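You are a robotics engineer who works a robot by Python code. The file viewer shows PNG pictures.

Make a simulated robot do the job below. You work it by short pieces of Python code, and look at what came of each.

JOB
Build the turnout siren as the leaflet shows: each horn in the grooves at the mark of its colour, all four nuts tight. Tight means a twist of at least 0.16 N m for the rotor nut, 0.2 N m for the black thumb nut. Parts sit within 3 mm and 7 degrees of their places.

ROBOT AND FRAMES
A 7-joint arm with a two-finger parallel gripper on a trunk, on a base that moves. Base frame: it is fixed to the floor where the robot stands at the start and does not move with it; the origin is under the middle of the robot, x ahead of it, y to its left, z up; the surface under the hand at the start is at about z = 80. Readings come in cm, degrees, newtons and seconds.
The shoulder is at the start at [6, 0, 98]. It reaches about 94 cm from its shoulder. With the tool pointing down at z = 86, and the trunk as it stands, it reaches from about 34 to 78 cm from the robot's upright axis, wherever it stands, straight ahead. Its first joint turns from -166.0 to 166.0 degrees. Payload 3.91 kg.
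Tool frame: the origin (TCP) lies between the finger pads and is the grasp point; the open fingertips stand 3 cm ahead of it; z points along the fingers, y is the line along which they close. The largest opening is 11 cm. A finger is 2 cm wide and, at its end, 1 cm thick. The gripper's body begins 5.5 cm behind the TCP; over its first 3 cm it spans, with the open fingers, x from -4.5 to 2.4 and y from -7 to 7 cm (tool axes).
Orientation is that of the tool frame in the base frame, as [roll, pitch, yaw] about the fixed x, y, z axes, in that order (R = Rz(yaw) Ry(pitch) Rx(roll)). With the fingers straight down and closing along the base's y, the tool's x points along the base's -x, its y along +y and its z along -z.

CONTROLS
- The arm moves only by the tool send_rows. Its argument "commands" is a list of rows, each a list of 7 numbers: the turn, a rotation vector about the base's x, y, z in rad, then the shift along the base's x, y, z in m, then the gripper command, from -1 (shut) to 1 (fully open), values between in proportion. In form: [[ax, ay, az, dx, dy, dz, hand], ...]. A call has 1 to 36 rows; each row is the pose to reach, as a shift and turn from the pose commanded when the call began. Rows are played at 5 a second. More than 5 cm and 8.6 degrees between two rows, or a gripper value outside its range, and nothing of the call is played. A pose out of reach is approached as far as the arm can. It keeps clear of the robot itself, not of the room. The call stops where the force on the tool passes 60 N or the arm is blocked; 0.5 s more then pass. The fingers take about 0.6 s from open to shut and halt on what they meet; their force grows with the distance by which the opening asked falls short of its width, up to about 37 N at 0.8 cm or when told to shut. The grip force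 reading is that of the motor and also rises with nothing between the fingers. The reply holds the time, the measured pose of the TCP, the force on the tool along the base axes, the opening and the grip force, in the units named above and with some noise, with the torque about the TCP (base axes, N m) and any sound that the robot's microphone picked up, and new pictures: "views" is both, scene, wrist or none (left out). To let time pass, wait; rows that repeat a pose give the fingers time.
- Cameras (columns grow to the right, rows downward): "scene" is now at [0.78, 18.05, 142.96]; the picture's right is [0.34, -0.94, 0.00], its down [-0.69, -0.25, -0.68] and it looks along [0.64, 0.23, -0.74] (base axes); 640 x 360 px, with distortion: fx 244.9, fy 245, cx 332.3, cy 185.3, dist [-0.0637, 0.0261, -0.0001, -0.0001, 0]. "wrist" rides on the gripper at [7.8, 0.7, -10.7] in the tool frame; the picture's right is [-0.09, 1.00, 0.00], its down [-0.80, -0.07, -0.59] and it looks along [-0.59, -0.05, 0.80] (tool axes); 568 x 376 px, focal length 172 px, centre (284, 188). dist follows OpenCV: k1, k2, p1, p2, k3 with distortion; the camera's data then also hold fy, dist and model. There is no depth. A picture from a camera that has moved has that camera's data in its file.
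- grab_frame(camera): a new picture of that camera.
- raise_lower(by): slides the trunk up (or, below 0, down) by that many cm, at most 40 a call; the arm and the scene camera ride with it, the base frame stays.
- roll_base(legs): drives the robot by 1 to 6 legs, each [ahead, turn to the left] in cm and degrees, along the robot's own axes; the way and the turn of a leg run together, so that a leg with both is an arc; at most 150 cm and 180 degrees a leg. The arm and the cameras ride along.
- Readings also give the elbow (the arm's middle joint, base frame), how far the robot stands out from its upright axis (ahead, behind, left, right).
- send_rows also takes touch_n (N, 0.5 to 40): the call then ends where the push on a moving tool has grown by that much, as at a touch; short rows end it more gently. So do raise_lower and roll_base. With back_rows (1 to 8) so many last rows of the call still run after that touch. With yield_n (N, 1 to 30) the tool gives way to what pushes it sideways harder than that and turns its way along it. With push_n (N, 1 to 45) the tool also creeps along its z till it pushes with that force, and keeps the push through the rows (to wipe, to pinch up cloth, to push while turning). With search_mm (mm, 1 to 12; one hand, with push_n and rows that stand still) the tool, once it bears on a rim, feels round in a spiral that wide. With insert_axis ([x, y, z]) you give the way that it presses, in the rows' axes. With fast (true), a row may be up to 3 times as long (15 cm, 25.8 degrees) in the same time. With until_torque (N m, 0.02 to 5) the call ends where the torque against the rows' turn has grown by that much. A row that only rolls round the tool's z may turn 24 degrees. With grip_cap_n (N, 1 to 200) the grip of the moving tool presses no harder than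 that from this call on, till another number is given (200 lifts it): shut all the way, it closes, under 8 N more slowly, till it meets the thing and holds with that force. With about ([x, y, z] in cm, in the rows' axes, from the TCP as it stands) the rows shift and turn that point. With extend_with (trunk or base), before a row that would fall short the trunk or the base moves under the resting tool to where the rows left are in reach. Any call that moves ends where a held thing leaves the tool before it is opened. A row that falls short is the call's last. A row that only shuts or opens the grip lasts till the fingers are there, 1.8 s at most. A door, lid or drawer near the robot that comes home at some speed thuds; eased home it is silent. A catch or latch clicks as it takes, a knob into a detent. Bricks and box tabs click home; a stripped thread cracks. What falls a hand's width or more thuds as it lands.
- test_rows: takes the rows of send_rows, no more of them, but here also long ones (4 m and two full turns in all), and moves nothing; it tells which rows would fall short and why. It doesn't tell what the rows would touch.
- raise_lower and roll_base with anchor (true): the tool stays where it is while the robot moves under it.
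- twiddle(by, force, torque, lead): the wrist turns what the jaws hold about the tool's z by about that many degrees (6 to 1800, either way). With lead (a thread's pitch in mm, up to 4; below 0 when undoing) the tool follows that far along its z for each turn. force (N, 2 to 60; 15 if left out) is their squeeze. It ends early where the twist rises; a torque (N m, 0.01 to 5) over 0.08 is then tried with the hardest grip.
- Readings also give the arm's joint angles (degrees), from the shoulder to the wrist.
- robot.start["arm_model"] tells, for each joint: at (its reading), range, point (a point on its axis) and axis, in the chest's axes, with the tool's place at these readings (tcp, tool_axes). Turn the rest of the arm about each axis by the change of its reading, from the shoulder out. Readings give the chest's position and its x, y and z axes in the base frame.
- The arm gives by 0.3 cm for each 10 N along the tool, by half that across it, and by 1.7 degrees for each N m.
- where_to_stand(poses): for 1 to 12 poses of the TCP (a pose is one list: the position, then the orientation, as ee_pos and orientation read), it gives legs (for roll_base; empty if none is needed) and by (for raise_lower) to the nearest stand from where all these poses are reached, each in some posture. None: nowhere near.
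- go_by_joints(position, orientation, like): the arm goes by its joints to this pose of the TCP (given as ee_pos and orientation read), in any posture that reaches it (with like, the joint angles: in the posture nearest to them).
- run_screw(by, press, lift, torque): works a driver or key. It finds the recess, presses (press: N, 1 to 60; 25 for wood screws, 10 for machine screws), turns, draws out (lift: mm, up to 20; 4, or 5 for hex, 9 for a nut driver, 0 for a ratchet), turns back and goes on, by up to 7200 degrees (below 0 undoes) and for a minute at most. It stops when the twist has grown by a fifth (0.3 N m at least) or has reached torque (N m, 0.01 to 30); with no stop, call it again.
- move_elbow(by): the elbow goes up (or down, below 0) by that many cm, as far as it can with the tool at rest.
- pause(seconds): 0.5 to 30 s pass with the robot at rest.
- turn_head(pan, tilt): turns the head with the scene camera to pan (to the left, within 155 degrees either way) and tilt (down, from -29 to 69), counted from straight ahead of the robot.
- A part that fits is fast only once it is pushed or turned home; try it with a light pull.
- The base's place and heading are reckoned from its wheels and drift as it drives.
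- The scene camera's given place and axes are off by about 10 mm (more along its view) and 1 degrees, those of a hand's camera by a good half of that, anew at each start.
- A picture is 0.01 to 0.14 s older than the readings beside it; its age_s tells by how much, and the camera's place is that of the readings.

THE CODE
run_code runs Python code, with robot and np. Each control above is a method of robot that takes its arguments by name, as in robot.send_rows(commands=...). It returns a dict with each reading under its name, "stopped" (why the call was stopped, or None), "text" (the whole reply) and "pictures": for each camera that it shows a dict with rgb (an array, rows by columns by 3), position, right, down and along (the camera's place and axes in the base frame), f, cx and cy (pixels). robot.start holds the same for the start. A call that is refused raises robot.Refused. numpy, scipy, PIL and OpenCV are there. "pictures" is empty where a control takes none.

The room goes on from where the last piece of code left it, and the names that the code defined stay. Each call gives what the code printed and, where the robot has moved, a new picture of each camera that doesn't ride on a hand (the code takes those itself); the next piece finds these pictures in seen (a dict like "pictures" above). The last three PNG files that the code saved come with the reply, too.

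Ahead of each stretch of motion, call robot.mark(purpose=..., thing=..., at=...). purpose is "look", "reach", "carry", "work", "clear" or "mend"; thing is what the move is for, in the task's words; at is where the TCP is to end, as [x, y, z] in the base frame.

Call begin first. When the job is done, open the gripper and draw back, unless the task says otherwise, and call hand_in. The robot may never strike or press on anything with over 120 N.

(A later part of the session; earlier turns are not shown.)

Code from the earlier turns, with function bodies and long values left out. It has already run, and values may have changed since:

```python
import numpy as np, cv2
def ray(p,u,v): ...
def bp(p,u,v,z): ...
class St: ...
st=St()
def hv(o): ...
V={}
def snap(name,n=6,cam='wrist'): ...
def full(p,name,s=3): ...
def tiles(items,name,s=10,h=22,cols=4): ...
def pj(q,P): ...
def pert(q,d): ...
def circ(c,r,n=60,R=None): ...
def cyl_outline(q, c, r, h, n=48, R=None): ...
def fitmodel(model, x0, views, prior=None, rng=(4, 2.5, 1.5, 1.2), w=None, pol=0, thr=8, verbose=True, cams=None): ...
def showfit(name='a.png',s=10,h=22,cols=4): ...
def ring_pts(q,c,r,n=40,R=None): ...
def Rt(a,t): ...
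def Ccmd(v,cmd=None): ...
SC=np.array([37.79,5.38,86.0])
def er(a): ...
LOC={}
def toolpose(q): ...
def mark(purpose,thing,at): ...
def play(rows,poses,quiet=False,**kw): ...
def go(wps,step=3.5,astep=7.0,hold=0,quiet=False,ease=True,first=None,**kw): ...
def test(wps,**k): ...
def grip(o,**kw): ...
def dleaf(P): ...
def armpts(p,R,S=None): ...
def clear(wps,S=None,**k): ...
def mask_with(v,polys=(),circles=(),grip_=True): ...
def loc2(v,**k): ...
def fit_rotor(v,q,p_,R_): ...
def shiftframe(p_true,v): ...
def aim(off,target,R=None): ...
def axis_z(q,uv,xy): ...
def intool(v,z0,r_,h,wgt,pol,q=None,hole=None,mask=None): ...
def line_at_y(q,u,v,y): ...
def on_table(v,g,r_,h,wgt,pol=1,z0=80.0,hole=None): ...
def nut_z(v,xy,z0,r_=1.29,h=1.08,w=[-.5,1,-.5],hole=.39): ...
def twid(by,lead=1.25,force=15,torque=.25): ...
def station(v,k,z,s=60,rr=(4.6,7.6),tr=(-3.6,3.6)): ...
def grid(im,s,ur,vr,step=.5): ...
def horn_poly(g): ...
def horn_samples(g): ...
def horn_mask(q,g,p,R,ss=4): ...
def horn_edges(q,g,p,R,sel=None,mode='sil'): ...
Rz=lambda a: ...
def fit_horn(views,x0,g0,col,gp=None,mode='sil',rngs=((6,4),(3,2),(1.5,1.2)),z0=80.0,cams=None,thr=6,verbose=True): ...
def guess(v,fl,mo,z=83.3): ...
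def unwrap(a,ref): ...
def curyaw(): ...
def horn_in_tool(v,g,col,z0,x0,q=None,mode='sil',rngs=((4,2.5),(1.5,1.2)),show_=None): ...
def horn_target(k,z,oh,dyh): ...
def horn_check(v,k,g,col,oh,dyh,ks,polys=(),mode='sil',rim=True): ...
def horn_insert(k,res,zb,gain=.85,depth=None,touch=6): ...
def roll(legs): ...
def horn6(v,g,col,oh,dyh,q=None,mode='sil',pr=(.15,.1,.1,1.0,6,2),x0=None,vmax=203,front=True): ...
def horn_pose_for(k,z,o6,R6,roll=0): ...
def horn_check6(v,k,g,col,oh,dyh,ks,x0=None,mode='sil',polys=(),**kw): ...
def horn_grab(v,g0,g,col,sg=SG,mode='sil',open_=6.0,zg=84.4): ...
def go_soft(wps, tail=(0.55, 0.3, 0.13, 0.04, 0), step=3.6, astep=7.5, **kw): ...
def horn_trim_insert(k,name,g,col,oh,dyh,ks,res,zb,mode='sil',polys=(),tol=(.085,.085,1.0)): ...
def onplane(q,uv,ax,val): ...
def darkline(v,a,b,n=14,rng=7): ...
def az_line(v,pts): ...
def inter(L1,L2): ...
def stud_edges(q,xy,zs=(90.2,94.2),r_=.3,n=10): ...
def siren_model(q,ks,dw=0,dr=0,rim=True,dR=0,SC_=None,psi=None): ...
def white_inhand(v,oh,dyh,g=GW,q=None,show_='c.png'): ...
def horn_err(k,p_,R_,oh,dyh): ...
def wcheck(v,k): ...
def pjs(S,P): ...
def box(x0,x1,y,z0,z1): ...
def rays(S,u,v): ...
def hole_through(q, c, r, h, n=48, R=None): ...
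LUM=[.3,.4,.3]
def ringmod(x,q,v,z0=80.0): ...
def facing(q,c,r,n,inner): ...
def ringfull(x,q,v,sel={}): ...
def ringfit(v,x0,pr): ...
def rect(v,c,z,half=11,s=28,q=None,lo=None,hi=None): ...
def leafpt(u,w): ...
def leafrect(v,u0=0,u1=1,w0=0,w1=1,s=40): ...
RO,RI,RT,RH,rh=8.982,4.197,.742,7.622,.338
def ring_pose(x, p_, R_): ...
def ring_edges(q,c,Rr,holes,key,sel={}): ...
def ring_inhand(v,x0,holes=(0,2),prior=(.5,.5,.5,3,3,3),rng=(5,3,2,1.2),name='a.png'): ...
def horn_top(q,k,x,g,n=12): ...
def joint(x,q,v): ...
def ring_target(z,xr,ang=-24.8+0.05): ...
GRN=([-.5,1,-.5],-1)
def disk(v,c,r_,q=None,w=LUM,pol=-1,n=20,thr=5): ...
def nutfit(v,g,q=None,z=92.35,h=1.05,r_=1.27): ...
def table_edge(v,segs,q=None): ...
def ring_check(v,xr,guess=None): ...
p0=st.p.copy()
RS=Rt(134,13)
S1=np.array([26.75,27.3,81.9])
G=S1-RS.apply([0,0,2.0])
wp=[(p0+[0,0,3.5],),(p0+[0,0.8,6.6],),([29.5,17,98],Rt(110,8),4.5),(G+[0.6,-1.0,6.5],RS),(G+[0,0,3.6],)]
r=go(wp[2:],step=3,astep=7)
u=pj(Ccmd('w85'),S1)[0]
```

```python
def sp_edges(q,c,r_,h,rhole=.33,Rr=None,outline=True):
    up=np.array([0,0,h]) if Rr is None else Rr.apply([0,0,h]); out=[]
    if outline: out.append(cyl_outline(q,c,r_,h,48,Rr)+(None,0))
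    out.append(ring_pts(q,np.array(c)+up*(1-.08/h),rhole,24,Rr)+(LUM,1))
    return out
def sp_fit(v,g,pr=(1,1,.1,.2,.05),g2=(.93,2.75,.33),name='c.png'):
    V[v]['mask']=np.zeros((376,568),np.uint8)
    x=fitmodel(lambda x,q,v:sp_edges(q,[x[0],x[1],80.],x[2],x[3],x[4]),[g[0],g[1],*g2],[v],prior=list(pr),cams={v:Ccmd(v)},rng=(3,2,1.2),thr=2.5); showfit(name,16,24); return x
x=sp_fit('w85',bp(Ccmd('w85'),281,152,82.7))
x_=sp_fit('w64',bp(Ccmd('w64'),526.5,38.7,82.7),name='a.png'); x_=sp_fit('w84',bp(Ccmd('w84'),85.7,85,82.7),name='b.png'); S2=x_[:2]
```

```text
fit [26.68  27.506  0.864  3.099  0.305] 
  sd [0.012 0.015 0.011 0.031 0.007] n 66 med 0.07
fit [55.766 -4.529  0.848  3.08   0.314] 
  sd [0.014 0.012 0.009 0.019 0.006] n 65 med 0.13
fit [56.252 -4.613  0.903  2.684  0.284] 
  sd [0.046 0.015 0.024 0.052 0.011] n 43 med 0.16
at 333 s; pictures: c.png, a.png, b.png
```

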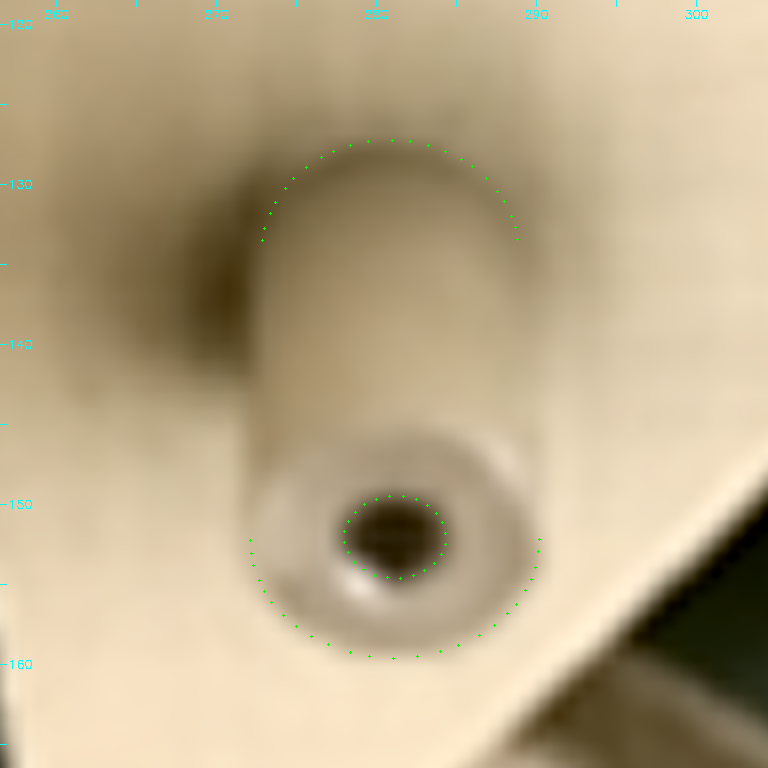

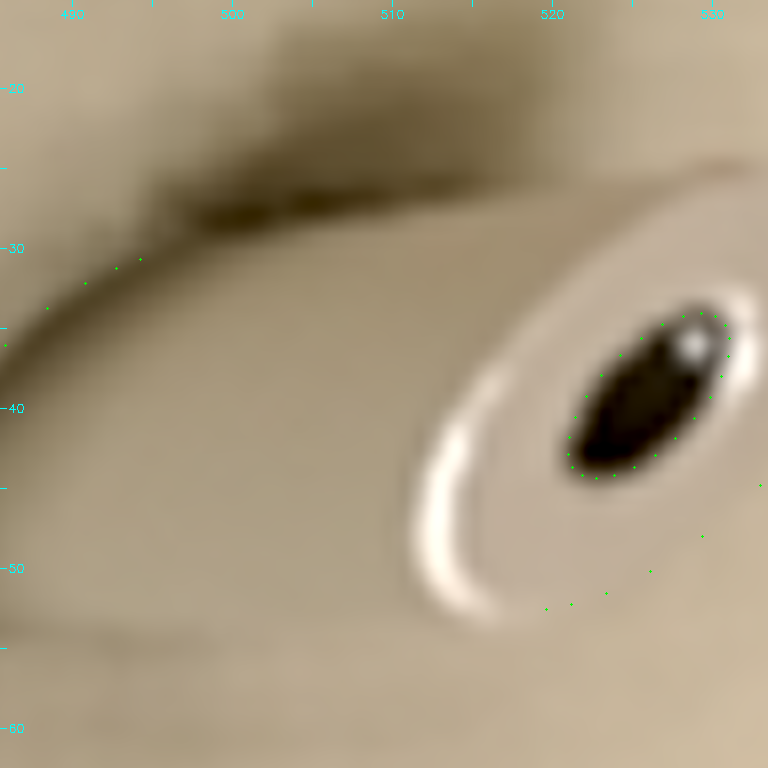

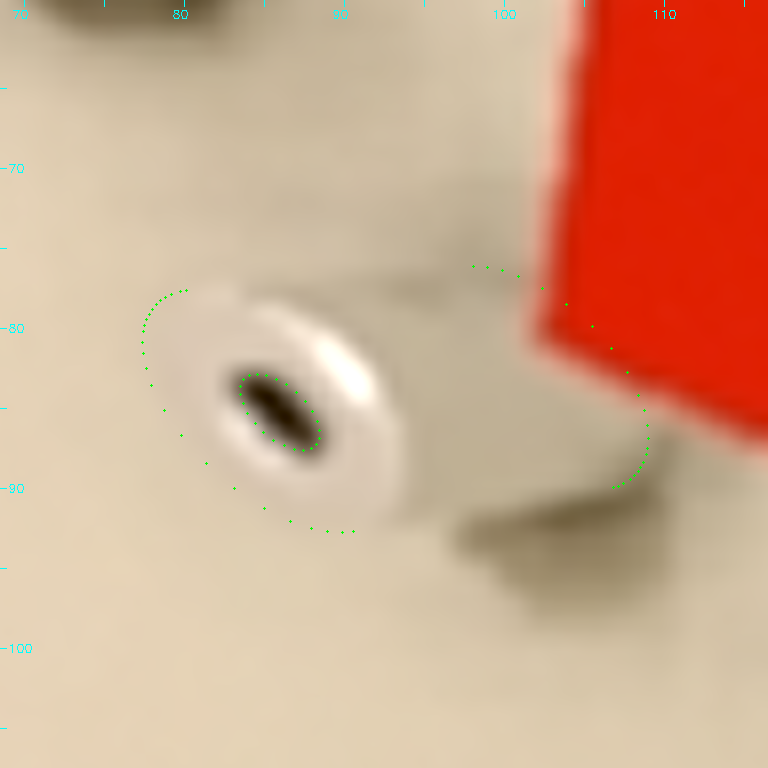

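```python
SPR,SPH=.86,3.1
S1=np.r_[x[:2],82.0]; G=S1-RS.apply([0,0,1.8]); print(G)
r=go([(G+[0,0,2.0],None,3.2),(G,)],step=.9,touch_n=5)
assert not r['stopped']
r=grip(0,grip_cap_n=25)
snap('w86'); x=sp_fit('w86',S1,pr=(1,1,.01,.02,.02),g2=(SPR,SPH,.31))
q=Ccmd('w86'); p_,R_=toolpose(q); osp=R_.inv().apply(np.r_[x[:2],80.]-p_); print(osp)
```

```text
[26.96116768 27.21450293 83.75386612]
t 335.2 stop: None | pos [26.87, 28.23, 83.75] ori [-179.9, 13.1, -45.7] F [0.4, -0.2, -0.4] T [0.0, 0.01, -0.01] open 3.24 ff 0.1 q [45.1, 48.3, 4.6, 141.9, -32.6, 3.5, -140.7]
    ["joints allow a turn about the tool's z of: [140.0, -80.0]"]
    cmd [26.96 27.21 83.75] err [-0.13  0.2  -0.  ] [ 0.14 -0.   -0.12] chest [1.8, 42.04, 116.34]
t 336.4 stop: None | pos [26.88, 28.22, 83.72] ori [-179.9, 13.1, -45.7] F [-0.4, 0.8, 0.2] T [-0.02, 0.0, 0.02] open 1.58 ff 21.4 q [45.1, 48.4, 4.6, 141.8, -32.6, 3.5, -140.7]
    ['mean force: [0.06, 0.3, 0.06]', "joints allow a turn about the tool's z of: [140.0, -80.0]"]
    cmd [26.96 27.21 83.75] err [-0.12  0.19 -0.03] [ 0.14 -0.   -0.12] chest [1.81, 42.05, 116.34]
fit [26.674 27.462  0.853  3.094  0.289] 
  sd [0.015 0.016 0.009 0.02  0.009] n 59 med 0.21
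[0.47667052 0.0342498  3.74256015]
at 336 s; pictures: scene, c.png
```

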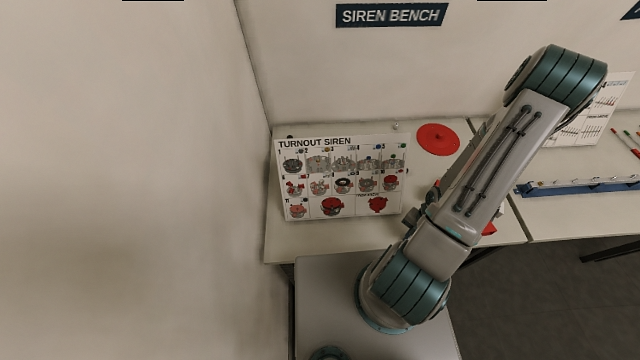

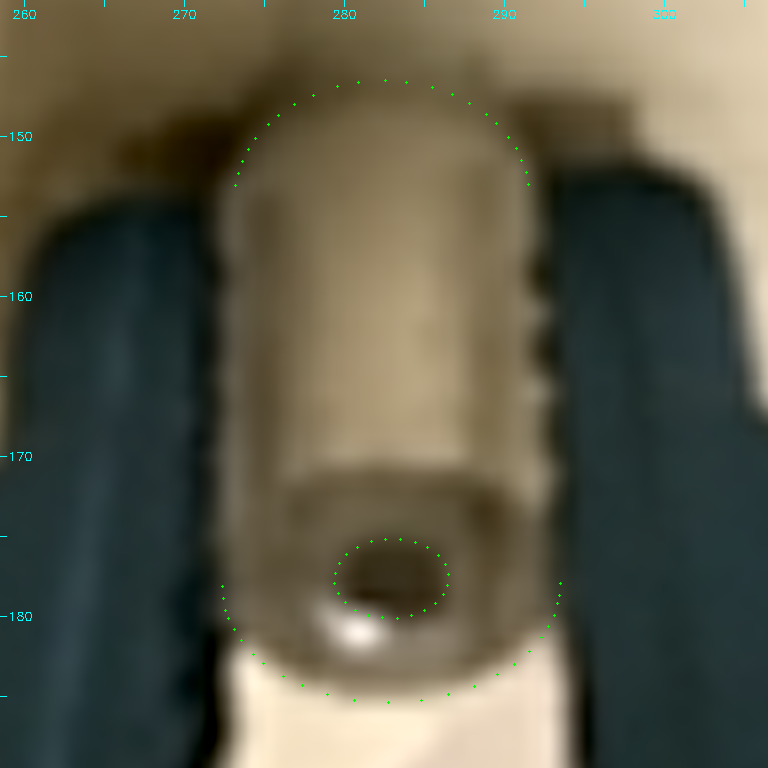

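```python
ZS=94.55
def stud_xy(k): return (SC+7.622*er(95.2+120*k))[:2]
def top_model(q,zr,rc=(0,0),tops=(),shanks=(),inner=True,zs=None):
    c=np.r_[SC[:2]+rc,zr-RT]; out=[cyl_outline(q,c,RO,RT,120)+(LUM,1)]
    if inner: out.append(hole_through(q,c,RI,RT,48)+(LUM,-1))
    for k in tops: out.append(ring_pts(q,np.r_[stud_xy(k),zs or ZS],.225,16)+(None,0))
    for k in shanks: out.append(stud_edges(q,stud_xy(k),(93.4,94.3),.283,8)+(None,0))
    return out
V['w84']['mask']=None
x=fitmodel(lambda x,q,v:top_model(pert(q,x[:6]),x[6],x[7:9],tops=(1,),shanks=(0,2))+[cyl_outline(pert(q,x[:6]),[*SC[:2],91.3],1.285,1.05)+GRN,ring_pts(pert(q,x[:6]),SC-[0,0,.1],10.0,90)+(LUM,1)][:1],[0,0,0,.1,0,0,90.2,0,0],['w84'],prior=[.15,.15,.15,.3,.3,.3,.2,.03,.03],cams={'w84':Ccmd('w84')},rng=(4,2.5,1.5,1.2),thr=5)
tiles([(V['w84'],(222,120),fitmodel.last['w84'])],'a.png',6,98)
R=Rt(112,13); T=np.r_[stud_xy(1),ZS+1.5]-R.apply(osp); print(T)
wp=[(st.p+[0.2,-0.4,4],),([28,22,95],Rt(130,13)),([29.5,12,101],Rt(120,13)),(T+[-0.3,1.5,2],R),(T,)]
test(wp+[(T-[0,0,5.9],)],step=3.2)
```

```text
fit [-0.122  0.109 -0.064 -0.026  0.044 -0.207 90.172  0.042  0.037] 
  sd [0.131 0.108 0.062 0.031 0.038 0.049 0.037 0.02  0.016] n 209 med 0.11
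[31.73486872  0.6493074  99.80386612]
15 every row is in reach
at 336 s; pictures: scene, a.png
```

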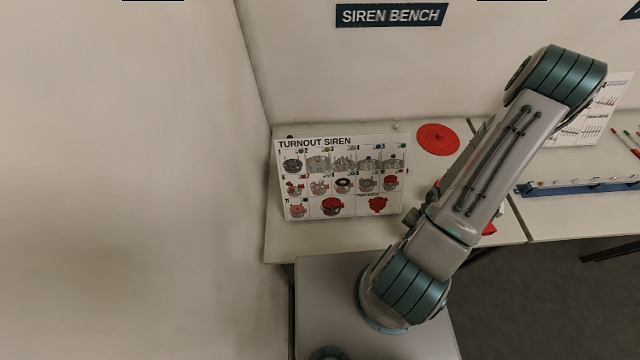

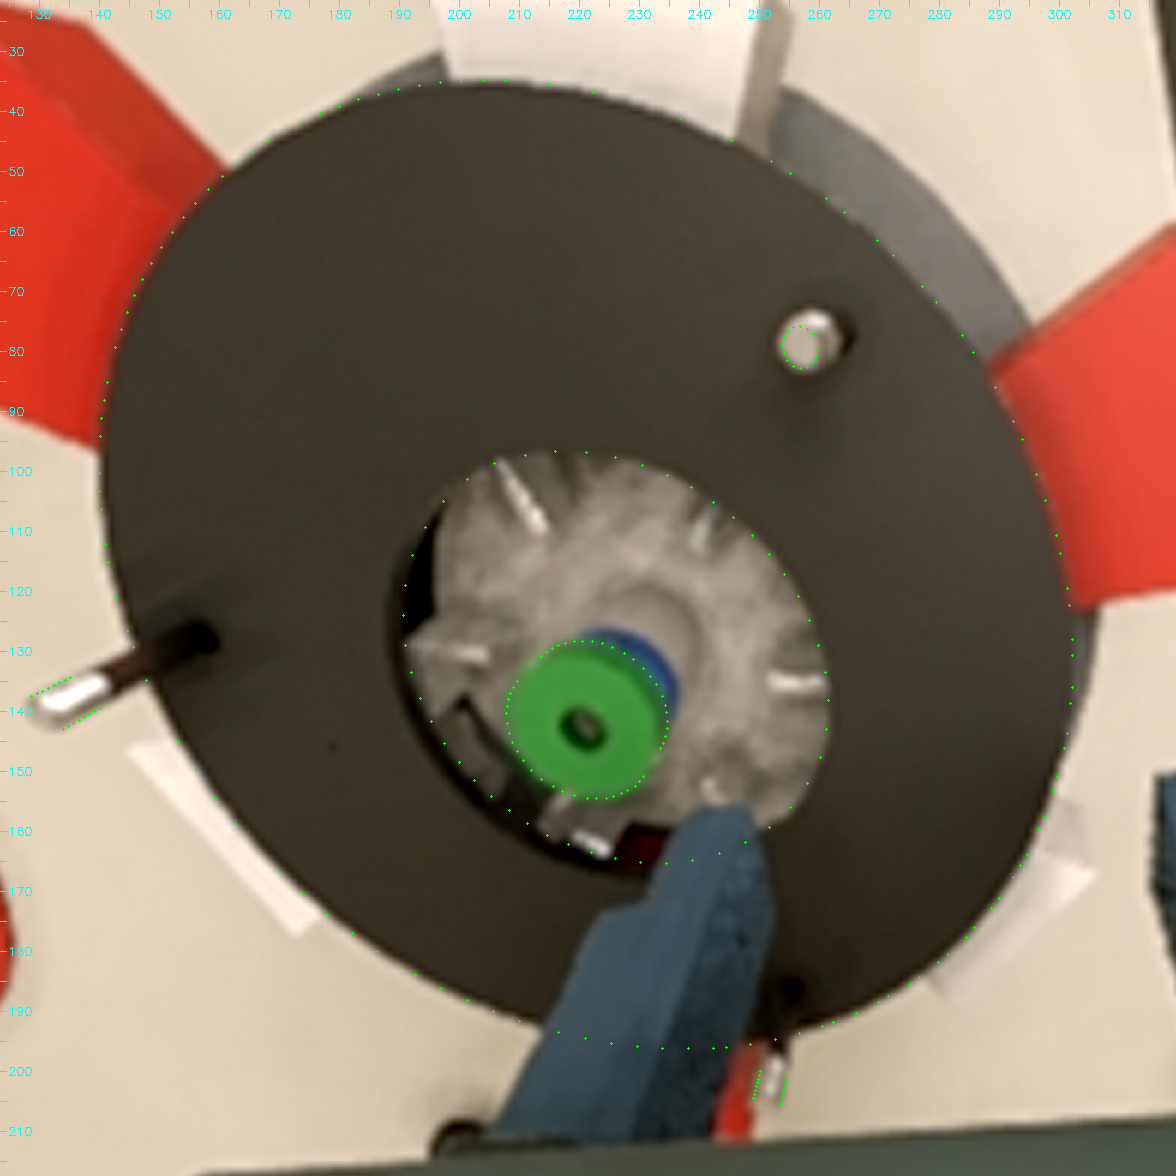

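```python
ZR=90.17; RCo=np.array([.035,.03])
mark('carry','spacer',T-[0,0,5.9])
r=go_soft(wp,step=3.2); print(r['elbow'])
snap('w87',n=8); full(V['w87'],'a.png')
q=Ccmd('w87'); tiles([(V['w87'],(283,150),pj(q,circ(np.r_[stud_xy(1),ZS],.225,12)))],'c.png',11,45)
```

```text
t 340.3 stop: None | pos [31.76, 1.5, 99.77] ori [-180.0, 12.9, -67.5] F [-0.5, 0.1, 0.0] T [0.04, 0.0, -0.02] open 1.58 ff 22.0 q [78.8, 40.0, 21.9, 101.6, -14.4, 54.5, -160.3]
    ["joints allow a turn about the tool's z of: [360.0, -50.0]"]
    cmd [31.73  0.65 99.8 ] err [-0.2   0.   -0.03] [-0.09 -0.04  0.1 ] chest [1.68, 42.05, 116.49]
[15.39, 16.07, 143.29]
at 340 s; pictures: scene, a.png, c.png
```

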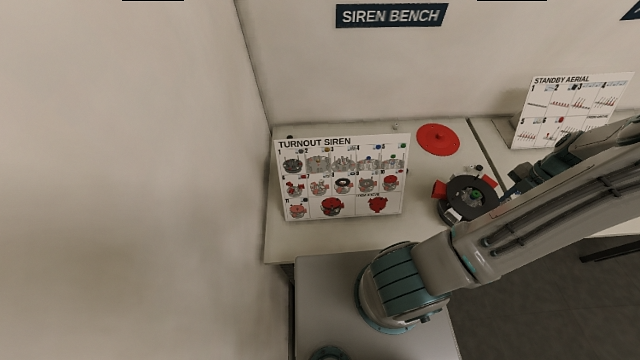

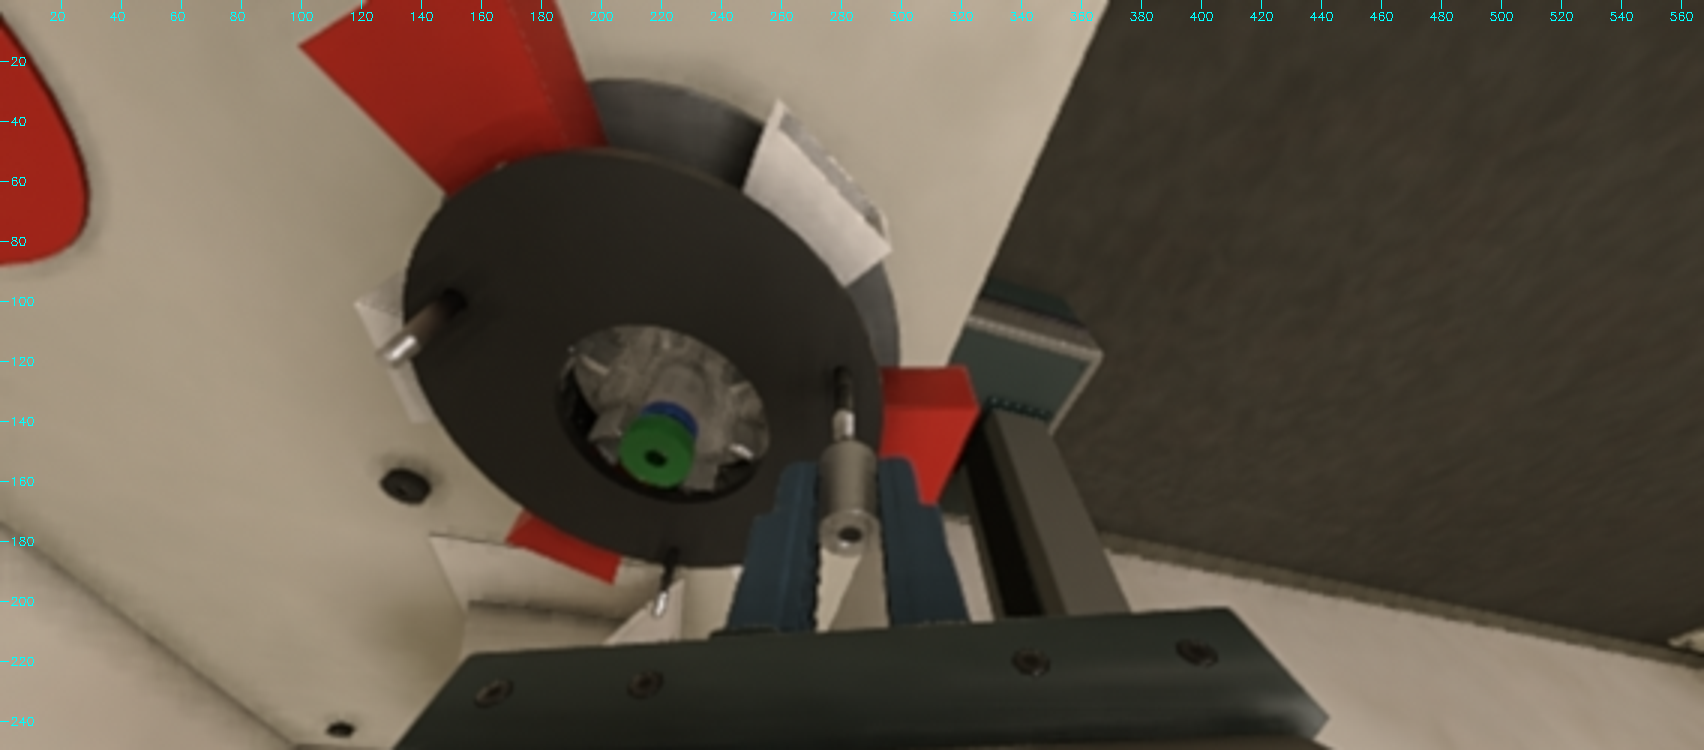

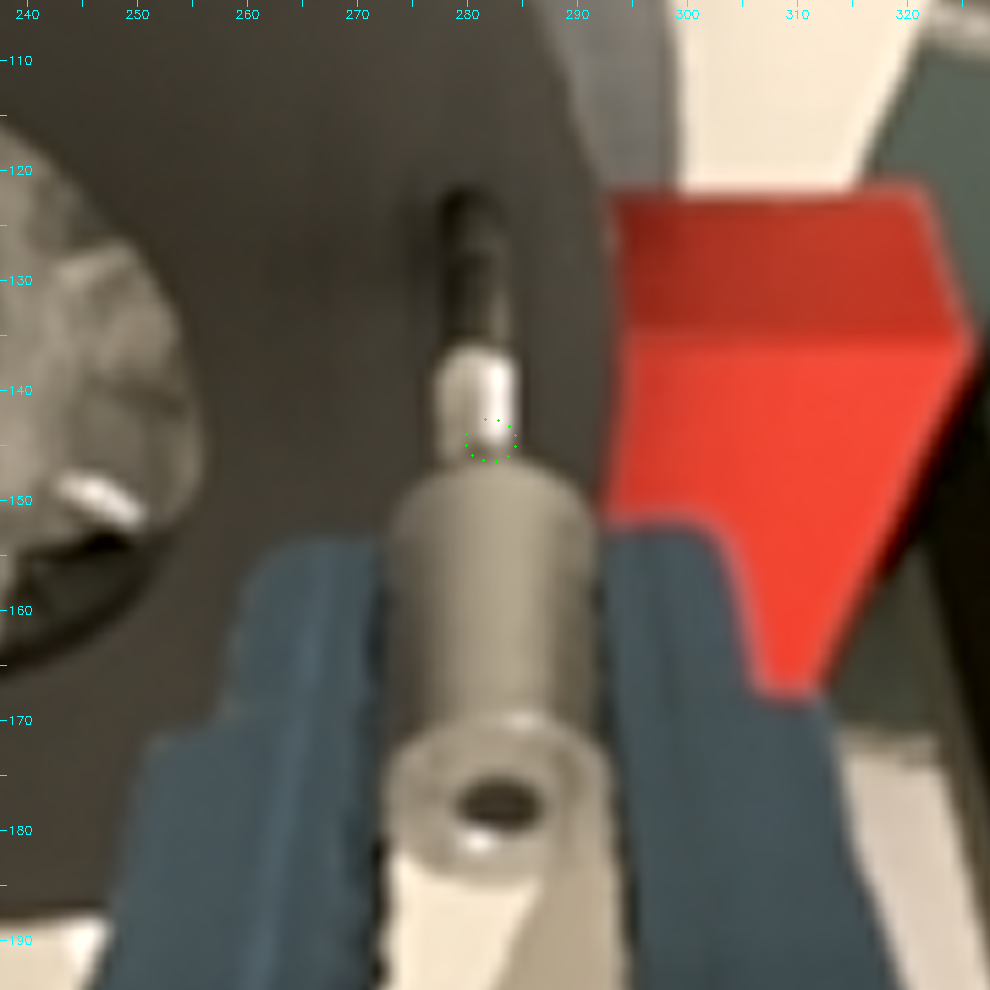

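```python
def ring_vis(q,rc=RCo):
    c=np.r_[SC[:2]+rc,ZR-RT]
    return [cyl_outline(q,c,RO,RT,120)+(LUM,1),hole_through(q,c,RI,RT,48)+(LUM,-1)]
def loc3(v,shanks=(0,1,2),polys=(),name='a.png',extra=None,sa=.15,ctr=None,h=100,s=6):
    mask_with(v,polys=polys)
    def mod(x,q,v):
        q=pert(q,x[:6]); out=ring_vis(q)+[cyl_outline(q,[*SC[:2],91.3],1.285,1.05)+GRN,ring_pts(q,SC-[0,0,.1],10.0+x[6],90)+(LUM,1)]
        for k in shanks: out.append(stud_edges(q,stud_xy(k),(93.45,94.2),.283+x[7],8)+(LUM,-1))
        return out+(extra(q) if extra else [])
    x=fitmodel(mod,np.zeros(8),[v],prior=[sa]*3+[.3]*3+[.1,.03],cams={v:Ccmd(v)},rng=(4,2.5,1.5,1.2),thr=5)
    q=LOC[v]=pert(Ccmd(v),x[:6]); p_,R_=toolpose(q); print(v,'tool - cmd',(p_-V[v]['cmd'][0]).round(3))
    if name: tiles([(V[v],ctr or pj(q,np.r_[SC[:2],ZR])[0],fitmodel.last[v])],name,s,h)
    return q,p_,R_
SPM=[[(268,144),(297,144),(297,215),(268,215)]]
def sp_held(v,q,osp,name='c.png',k=None):
    p_,R_=toolpose(q); c=p_+R_.apply(osp); m=V[v]['mask']; V[v]['mask']=np.zeros((376,568),np.uint8)
    def mod(x,q,v):
        c_=[x[0],x[1],c[2]]; P,N=cyl_outline(q,c_,SPR,SPH,48); return [(P,N,None,0),ring_pts(q,np.array(c_)+[0,0,SPH-.08],x[2],24)+(LUM,1)]
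    x=fitmodel(mod,[c[0],c[1],.31],[v],prior=[.3,.3,.03],cams={v:q},rng=(2,1.2),thr=4,verbose=False); V[v]['mask']=m
    c=np.r_[x[:2],c[2]]; o=R_.inv().apply(c-p_); print('spacer',c.round(3),'in tool',o.round(3))
    P=fitmodel.last[v]
    if k is not None: P=np.vstack([P,stud_edges(q,stud_xy(k),(93.45,94.2),.283,4)[0],pj(q,circ(np.r_[stud_xy(k),ZR],rh,12))]); print('err',(c[:2]-stud_xy(k)).round(3))
    tiles([(V[v],(283,152),P)],name,13,38); return c,o
q,p_,R_=loc3('w87',polys=SPM); c,o=sp_held('w87',q,osp,k=1)
```

```text
fit [-0.156  0.417 -0.252 -0.055 -0.091 -0.15   0.075 -0.2  ] 
  sd [0.106 0.102 0.153 0.063 0.035 0.038 0.017 0.006] n 192 med 0.11
w87 tool - cmd [-0.08  -0.103 -0.154]
spacer [31.47   0.877 95.897] in tool [0.48  0.02  3.742]
err [-0.092 -0.11 ]
at 340 s; pictures: a.png, c.png
```

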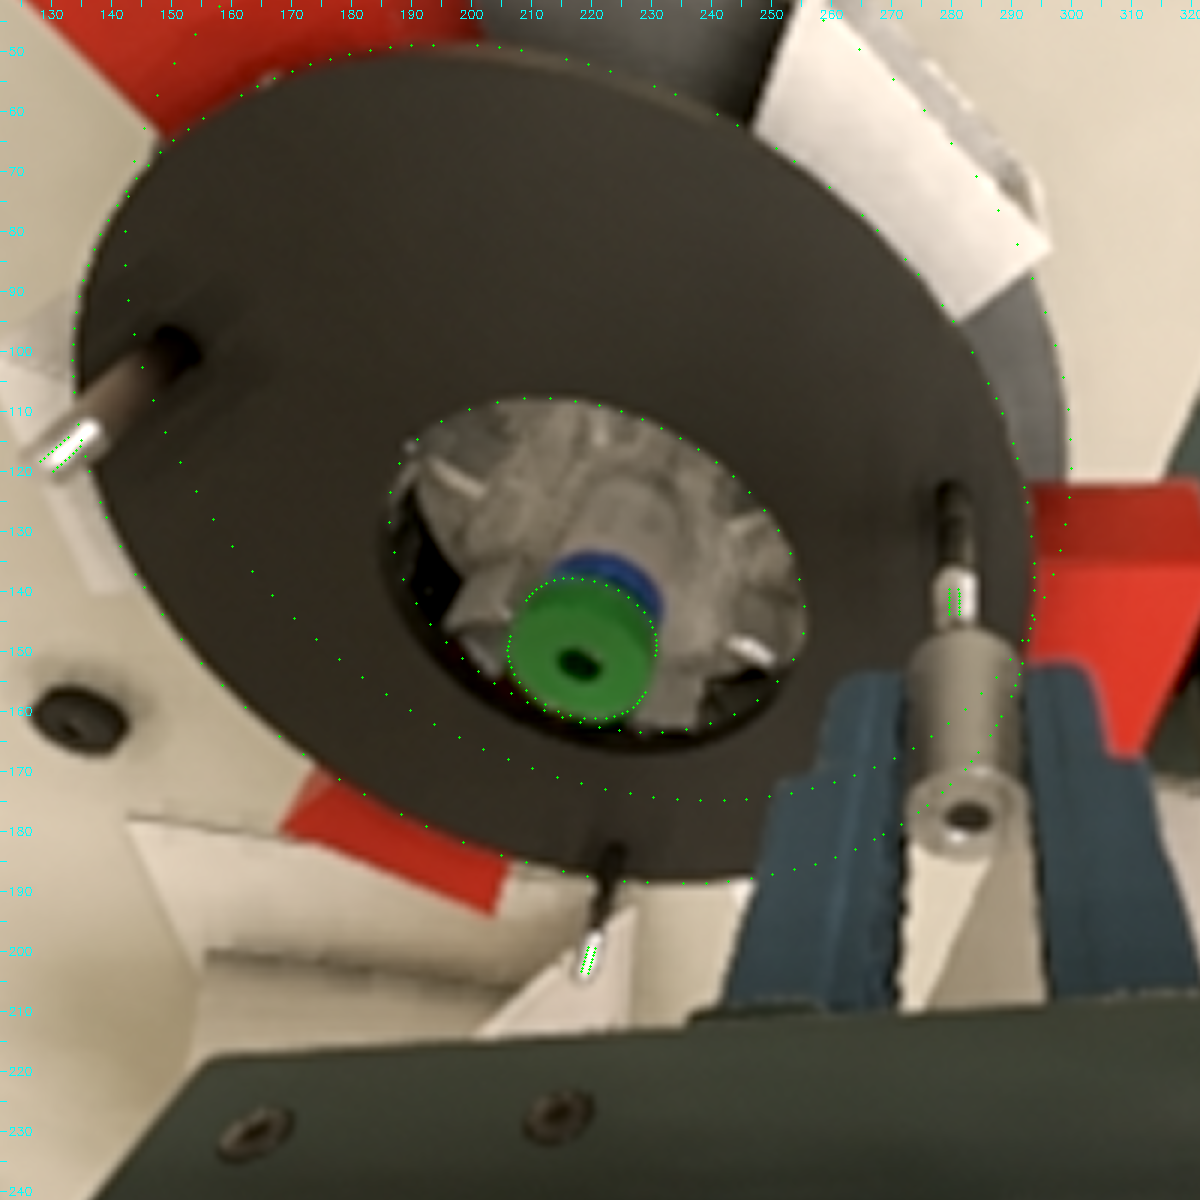

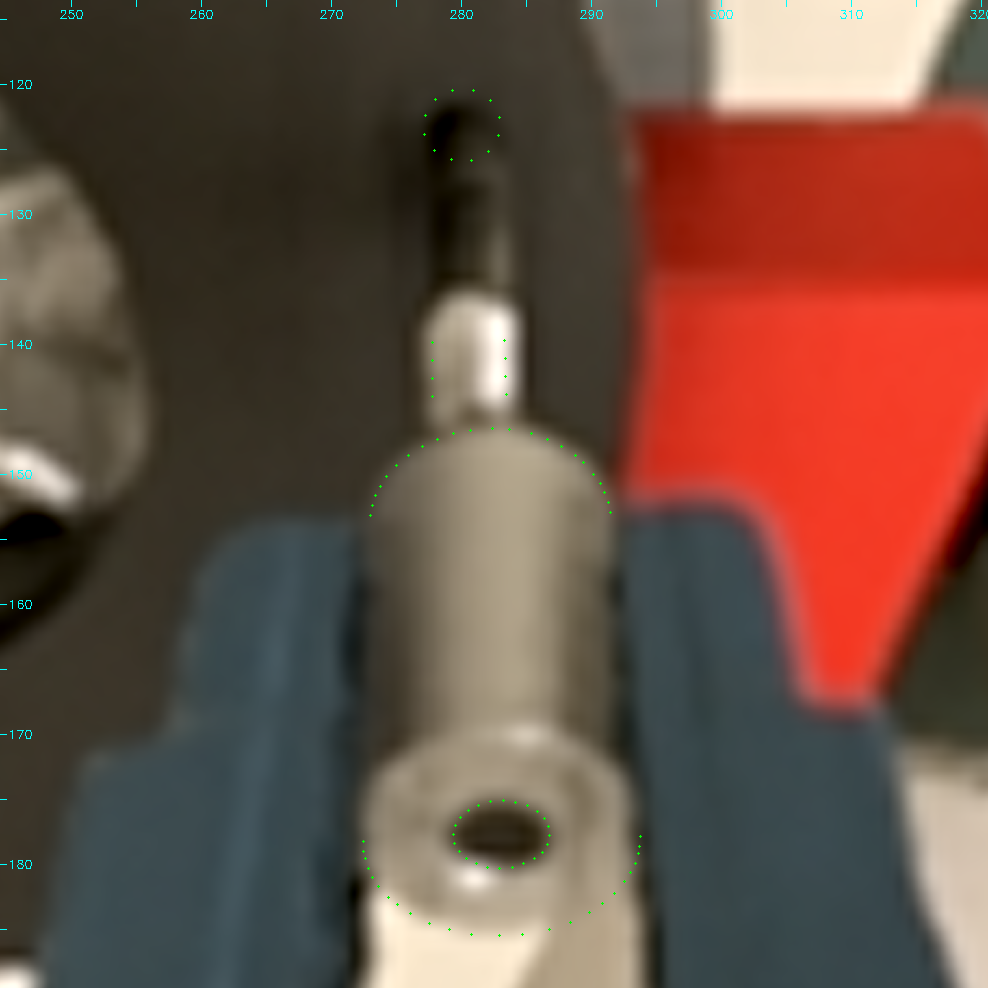

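```python
def loc3(v,shanks=(),polys=(),name='a.png',extra=None,sa=.15,ctr=None,h=100,s=6,rim=True):
    mask_with(v,polys=polys); q0=Ccmd(v)
    # the base's rim only where the ring does not hide it
    P,N=ring_pts(q0,SC-[0,0,.1],10.05,120); hull=cv2.convexHull(pj(q0,circ([*SC[:2],ZR-.4],RO+.5,60)).astype(np.float32))
    ang=np.linspace(0,360,120,endpoint=False); keep=np.array([cv2.pointPolygonTest(hull,(float(a),float(b)),False)<0 for a,b in P])
    def mod(x,q,v):
        q=pert(q,x[:6]); out=ring_vis(q)+[cyl_outline(q,[*SC[:2],91.3],1.285,1.05)+GRN]
        if rim and keep.any(): P,N=ring_pts(q,SC-[0,0,.1],10.03+x[6],120); out.append((P[keep],N[keep],LUM,1))
        for k in shanks: out.append(stud_edges(q,stud_xy(k),(93.5,94.1),.32,8)+(LUM,-1))
        return out+(extra(q) if extra else [])
    x=fitmodel(mod,np.zeros(7),[v],prior=[sa]*3+[.3]*3+[.1],cams={v:q0},rng=(3,2,1.2,1.0),thr=5)
    q=LOC[v]=pert(Ccmd(v),x[:6]); p_,R_=toolpose(q); print(v,'tool - cmd',(p_-V[v]['cmd'][0]).round(3))
    if name: tiles([(V[v],ctr or pj(q,np.r_[SC[:2],ZR])[0],fitmodel.last[v])],name,s,h)
    return q,p_,R_
for sh in[(),(1,)]:
    q,p_,R_=loc3('w87',shanks=sh,polys=SPM); c,o=sp_held('w87',q,osp,k=1)
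```

```text
fit [-0.176  0.313  0.    -0.025 -0.093 -0.163  0.018] 
  sd [0.116 0.119 0.149 0.053 0.038 0.038 0.019] n 160 med 0.1
w87 tool - cmd [-0.075 -0.121 -0.175]
spacer [31.478  0.857 95.875] in tool [0.478 0.023 3.742]
err [-0.084 -0.13 ]
fit [-0.173  0.319  0.008 -0.019 -0.093 -0.167  0.016] 
  sd [0.115 0.112 0.137 0.043 0.038 0.037 0.018] n 173 med 0.1
w87 tool - cmd [-0.071 -0.12  -0.178]
spacer [31.481  0.858 95.872] in tool [0.478 0.023 3.742]
err [-0.08  -0.129]
at 340 s; pictures: a.png, c.png
```

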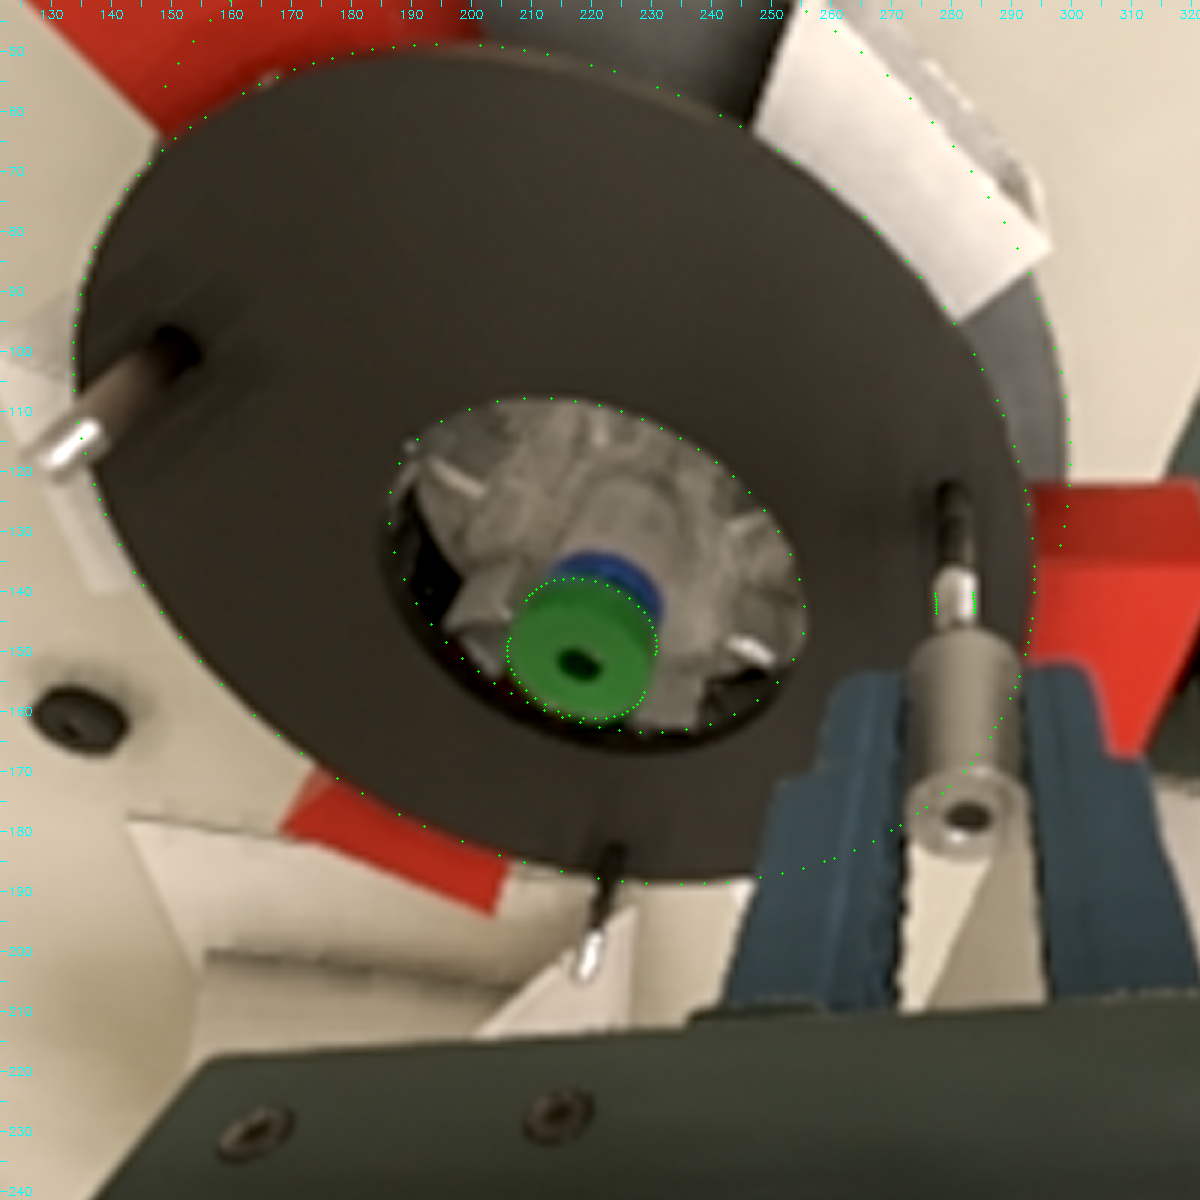

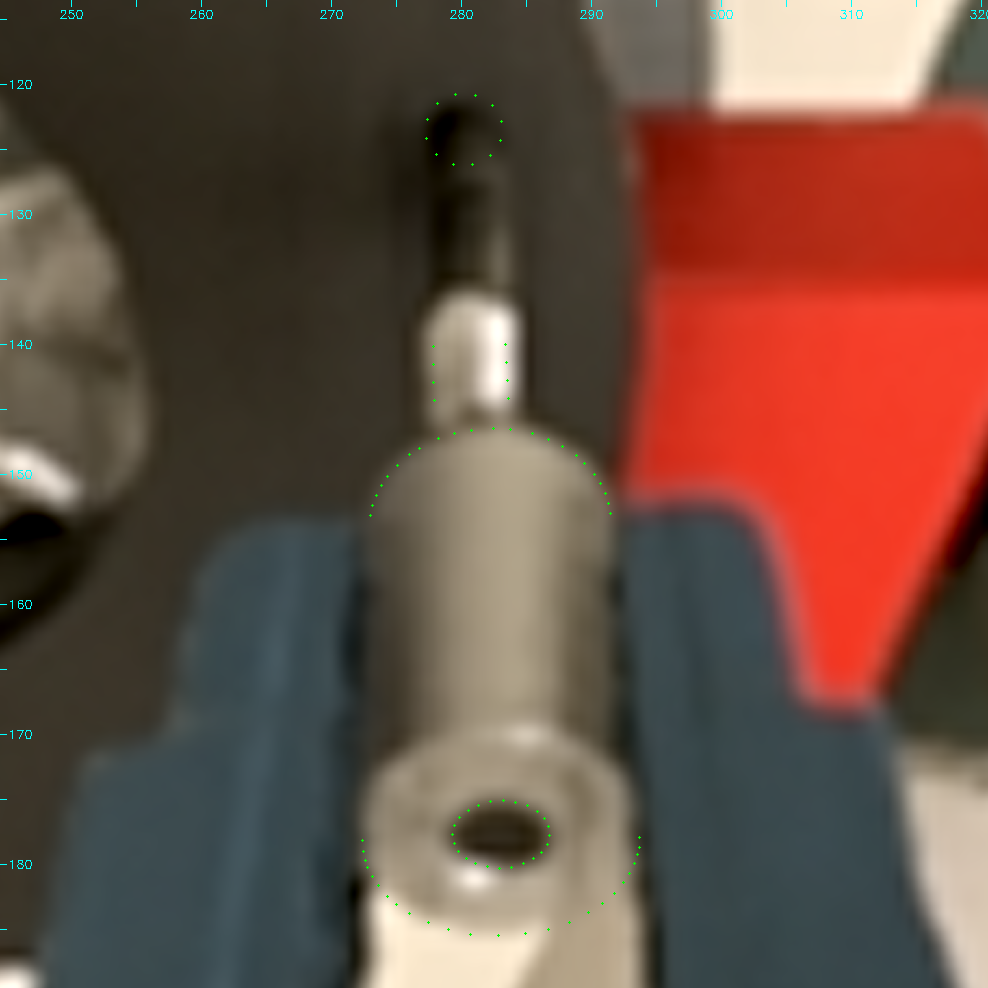

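```python
osp=o
def trim_down(c,k,zb,gain=.9):
    e=c[:2]-stud_xy(k); p1=st.p+np.r_[-gain*e,zb-c[2]]; pm=np.r_[p1[:2],st.p[2]+.45*(p1[2]-st.p[2])]
    return go([(pm,),(p1,)],step=.3,ease=False,quiet=True)
r=trim_down(c,1,ZS+.35)
snap('w88',n=8); q,p_,R_=loc3('w88',shanks=(),polys=SPM,name=None); c,o=sp_held('w88',q,osp,k=1)
```

```text
fit [-0.09   0.406 -0.004  0.042 -0.035 -0.224  0.021] 
  sd [0.099 0.114 0.149 0.05  0.031 0.033 0.018] n 158 med 0.1
w88 tool - cmd [-0.021 -0.049 -0.217]
spacer [31.604  1.044 94.862] in tool [0.486 0.019 3.74 ]
err [0.042 0.057]
at 341 s; pictures: scene, c.png
```

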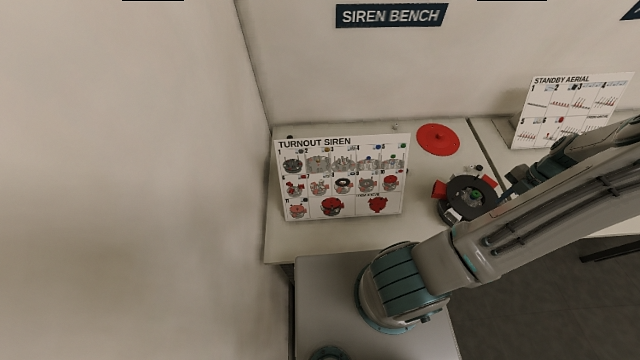

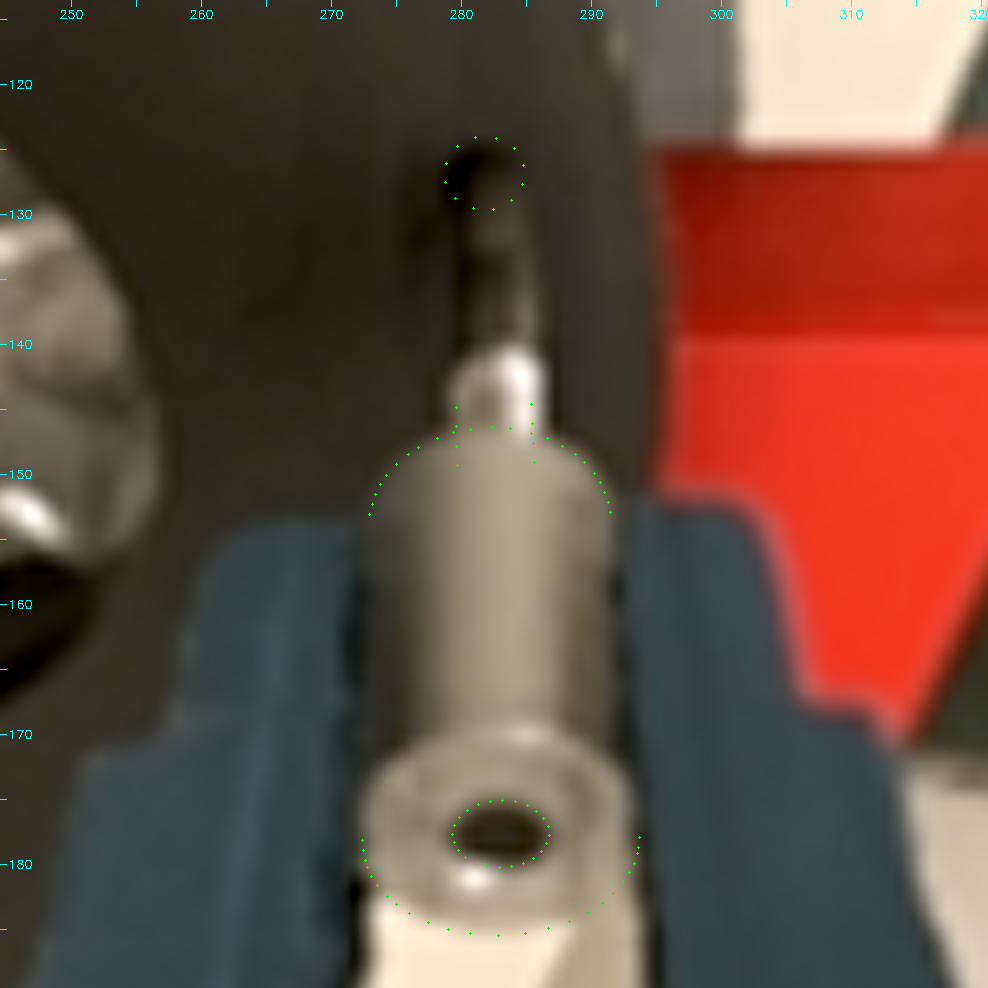

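```python
def slide_on(c,k,zb,gain=.6,touch=5,over=.25):
    e=c[:2]-stud_xy(k); p1=st.p+np.r_[-gain*e,-.15]; dz=c[2]-zb+over; z0=st.p[2]
    zs=list(np.arange(.15,1.0,.15))+list(np.linspace(1.15,dz-.5,max(2,int((dz-1.65)/.33)+1)))+[dz-.3,dz-.15,dz]
    rows=[[0,0,0,(p1[0]-st.p[0])/100,(p1[1]-st.p[1])/100,-float(z)/100,hv(st.open)] for z in zs]; poses=[(np.r_[p1[:2],z0-z],st.R,st.open) for z in zs]
    print(len(rows),'rows'); return play(rows,poses,touch_n=touch)
r=slide_on(c,1,ZR)
snap('w89',n=8); q,p_,R_=loc3('w89',polys=SPM); c,o=sp_held('w89',q,osp,k=1)
```

```text
19 rows
t 343.0 stop: stopped in row 5: the force on the tool changed by as much as was asked; the commanded pose now lies on the row's line, as far along as the tool got | pos [31.79, 1.63, 98.56] ori [-180.0, 13.0, -67.5] F [-0.1, 0.8, 0.9] T [-0.02, -0.03, 0.0] open 1.58 ff 22.2 q [78.4, 41.2, 21.5, 102.0, -14.9, 52.9, -159.9]
    ["joints allow a turn about the tool's z of: [360.0, -50.0]", "stopped in row 5: the force on the tool changed by as much as was asked; the commanded pose now lies on the row's line, as far along as the tool got"]
    cmd [31.78  0.73 98.56] err [-0.21  0.05 -0.  ] [ 0.  -0.   0.1] chest [1.68, 42.05, 116.48]
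fit [-0.205  0.351  0.005 -0.062  0.004 -0.189  0.033] 
  sd [0.106 0.109 0.149 0.049 0.033 0.035 0.015] n 155 med 0.11
w89 tool - cmd [-0.118 -0.029 -0.204]
spacer [31.485  1.027 94.604] in tool [0.482 0.018 3.741]
err [-0.076  0.04 ]
at 343 s; pictures: scene, a.png, c.png
```

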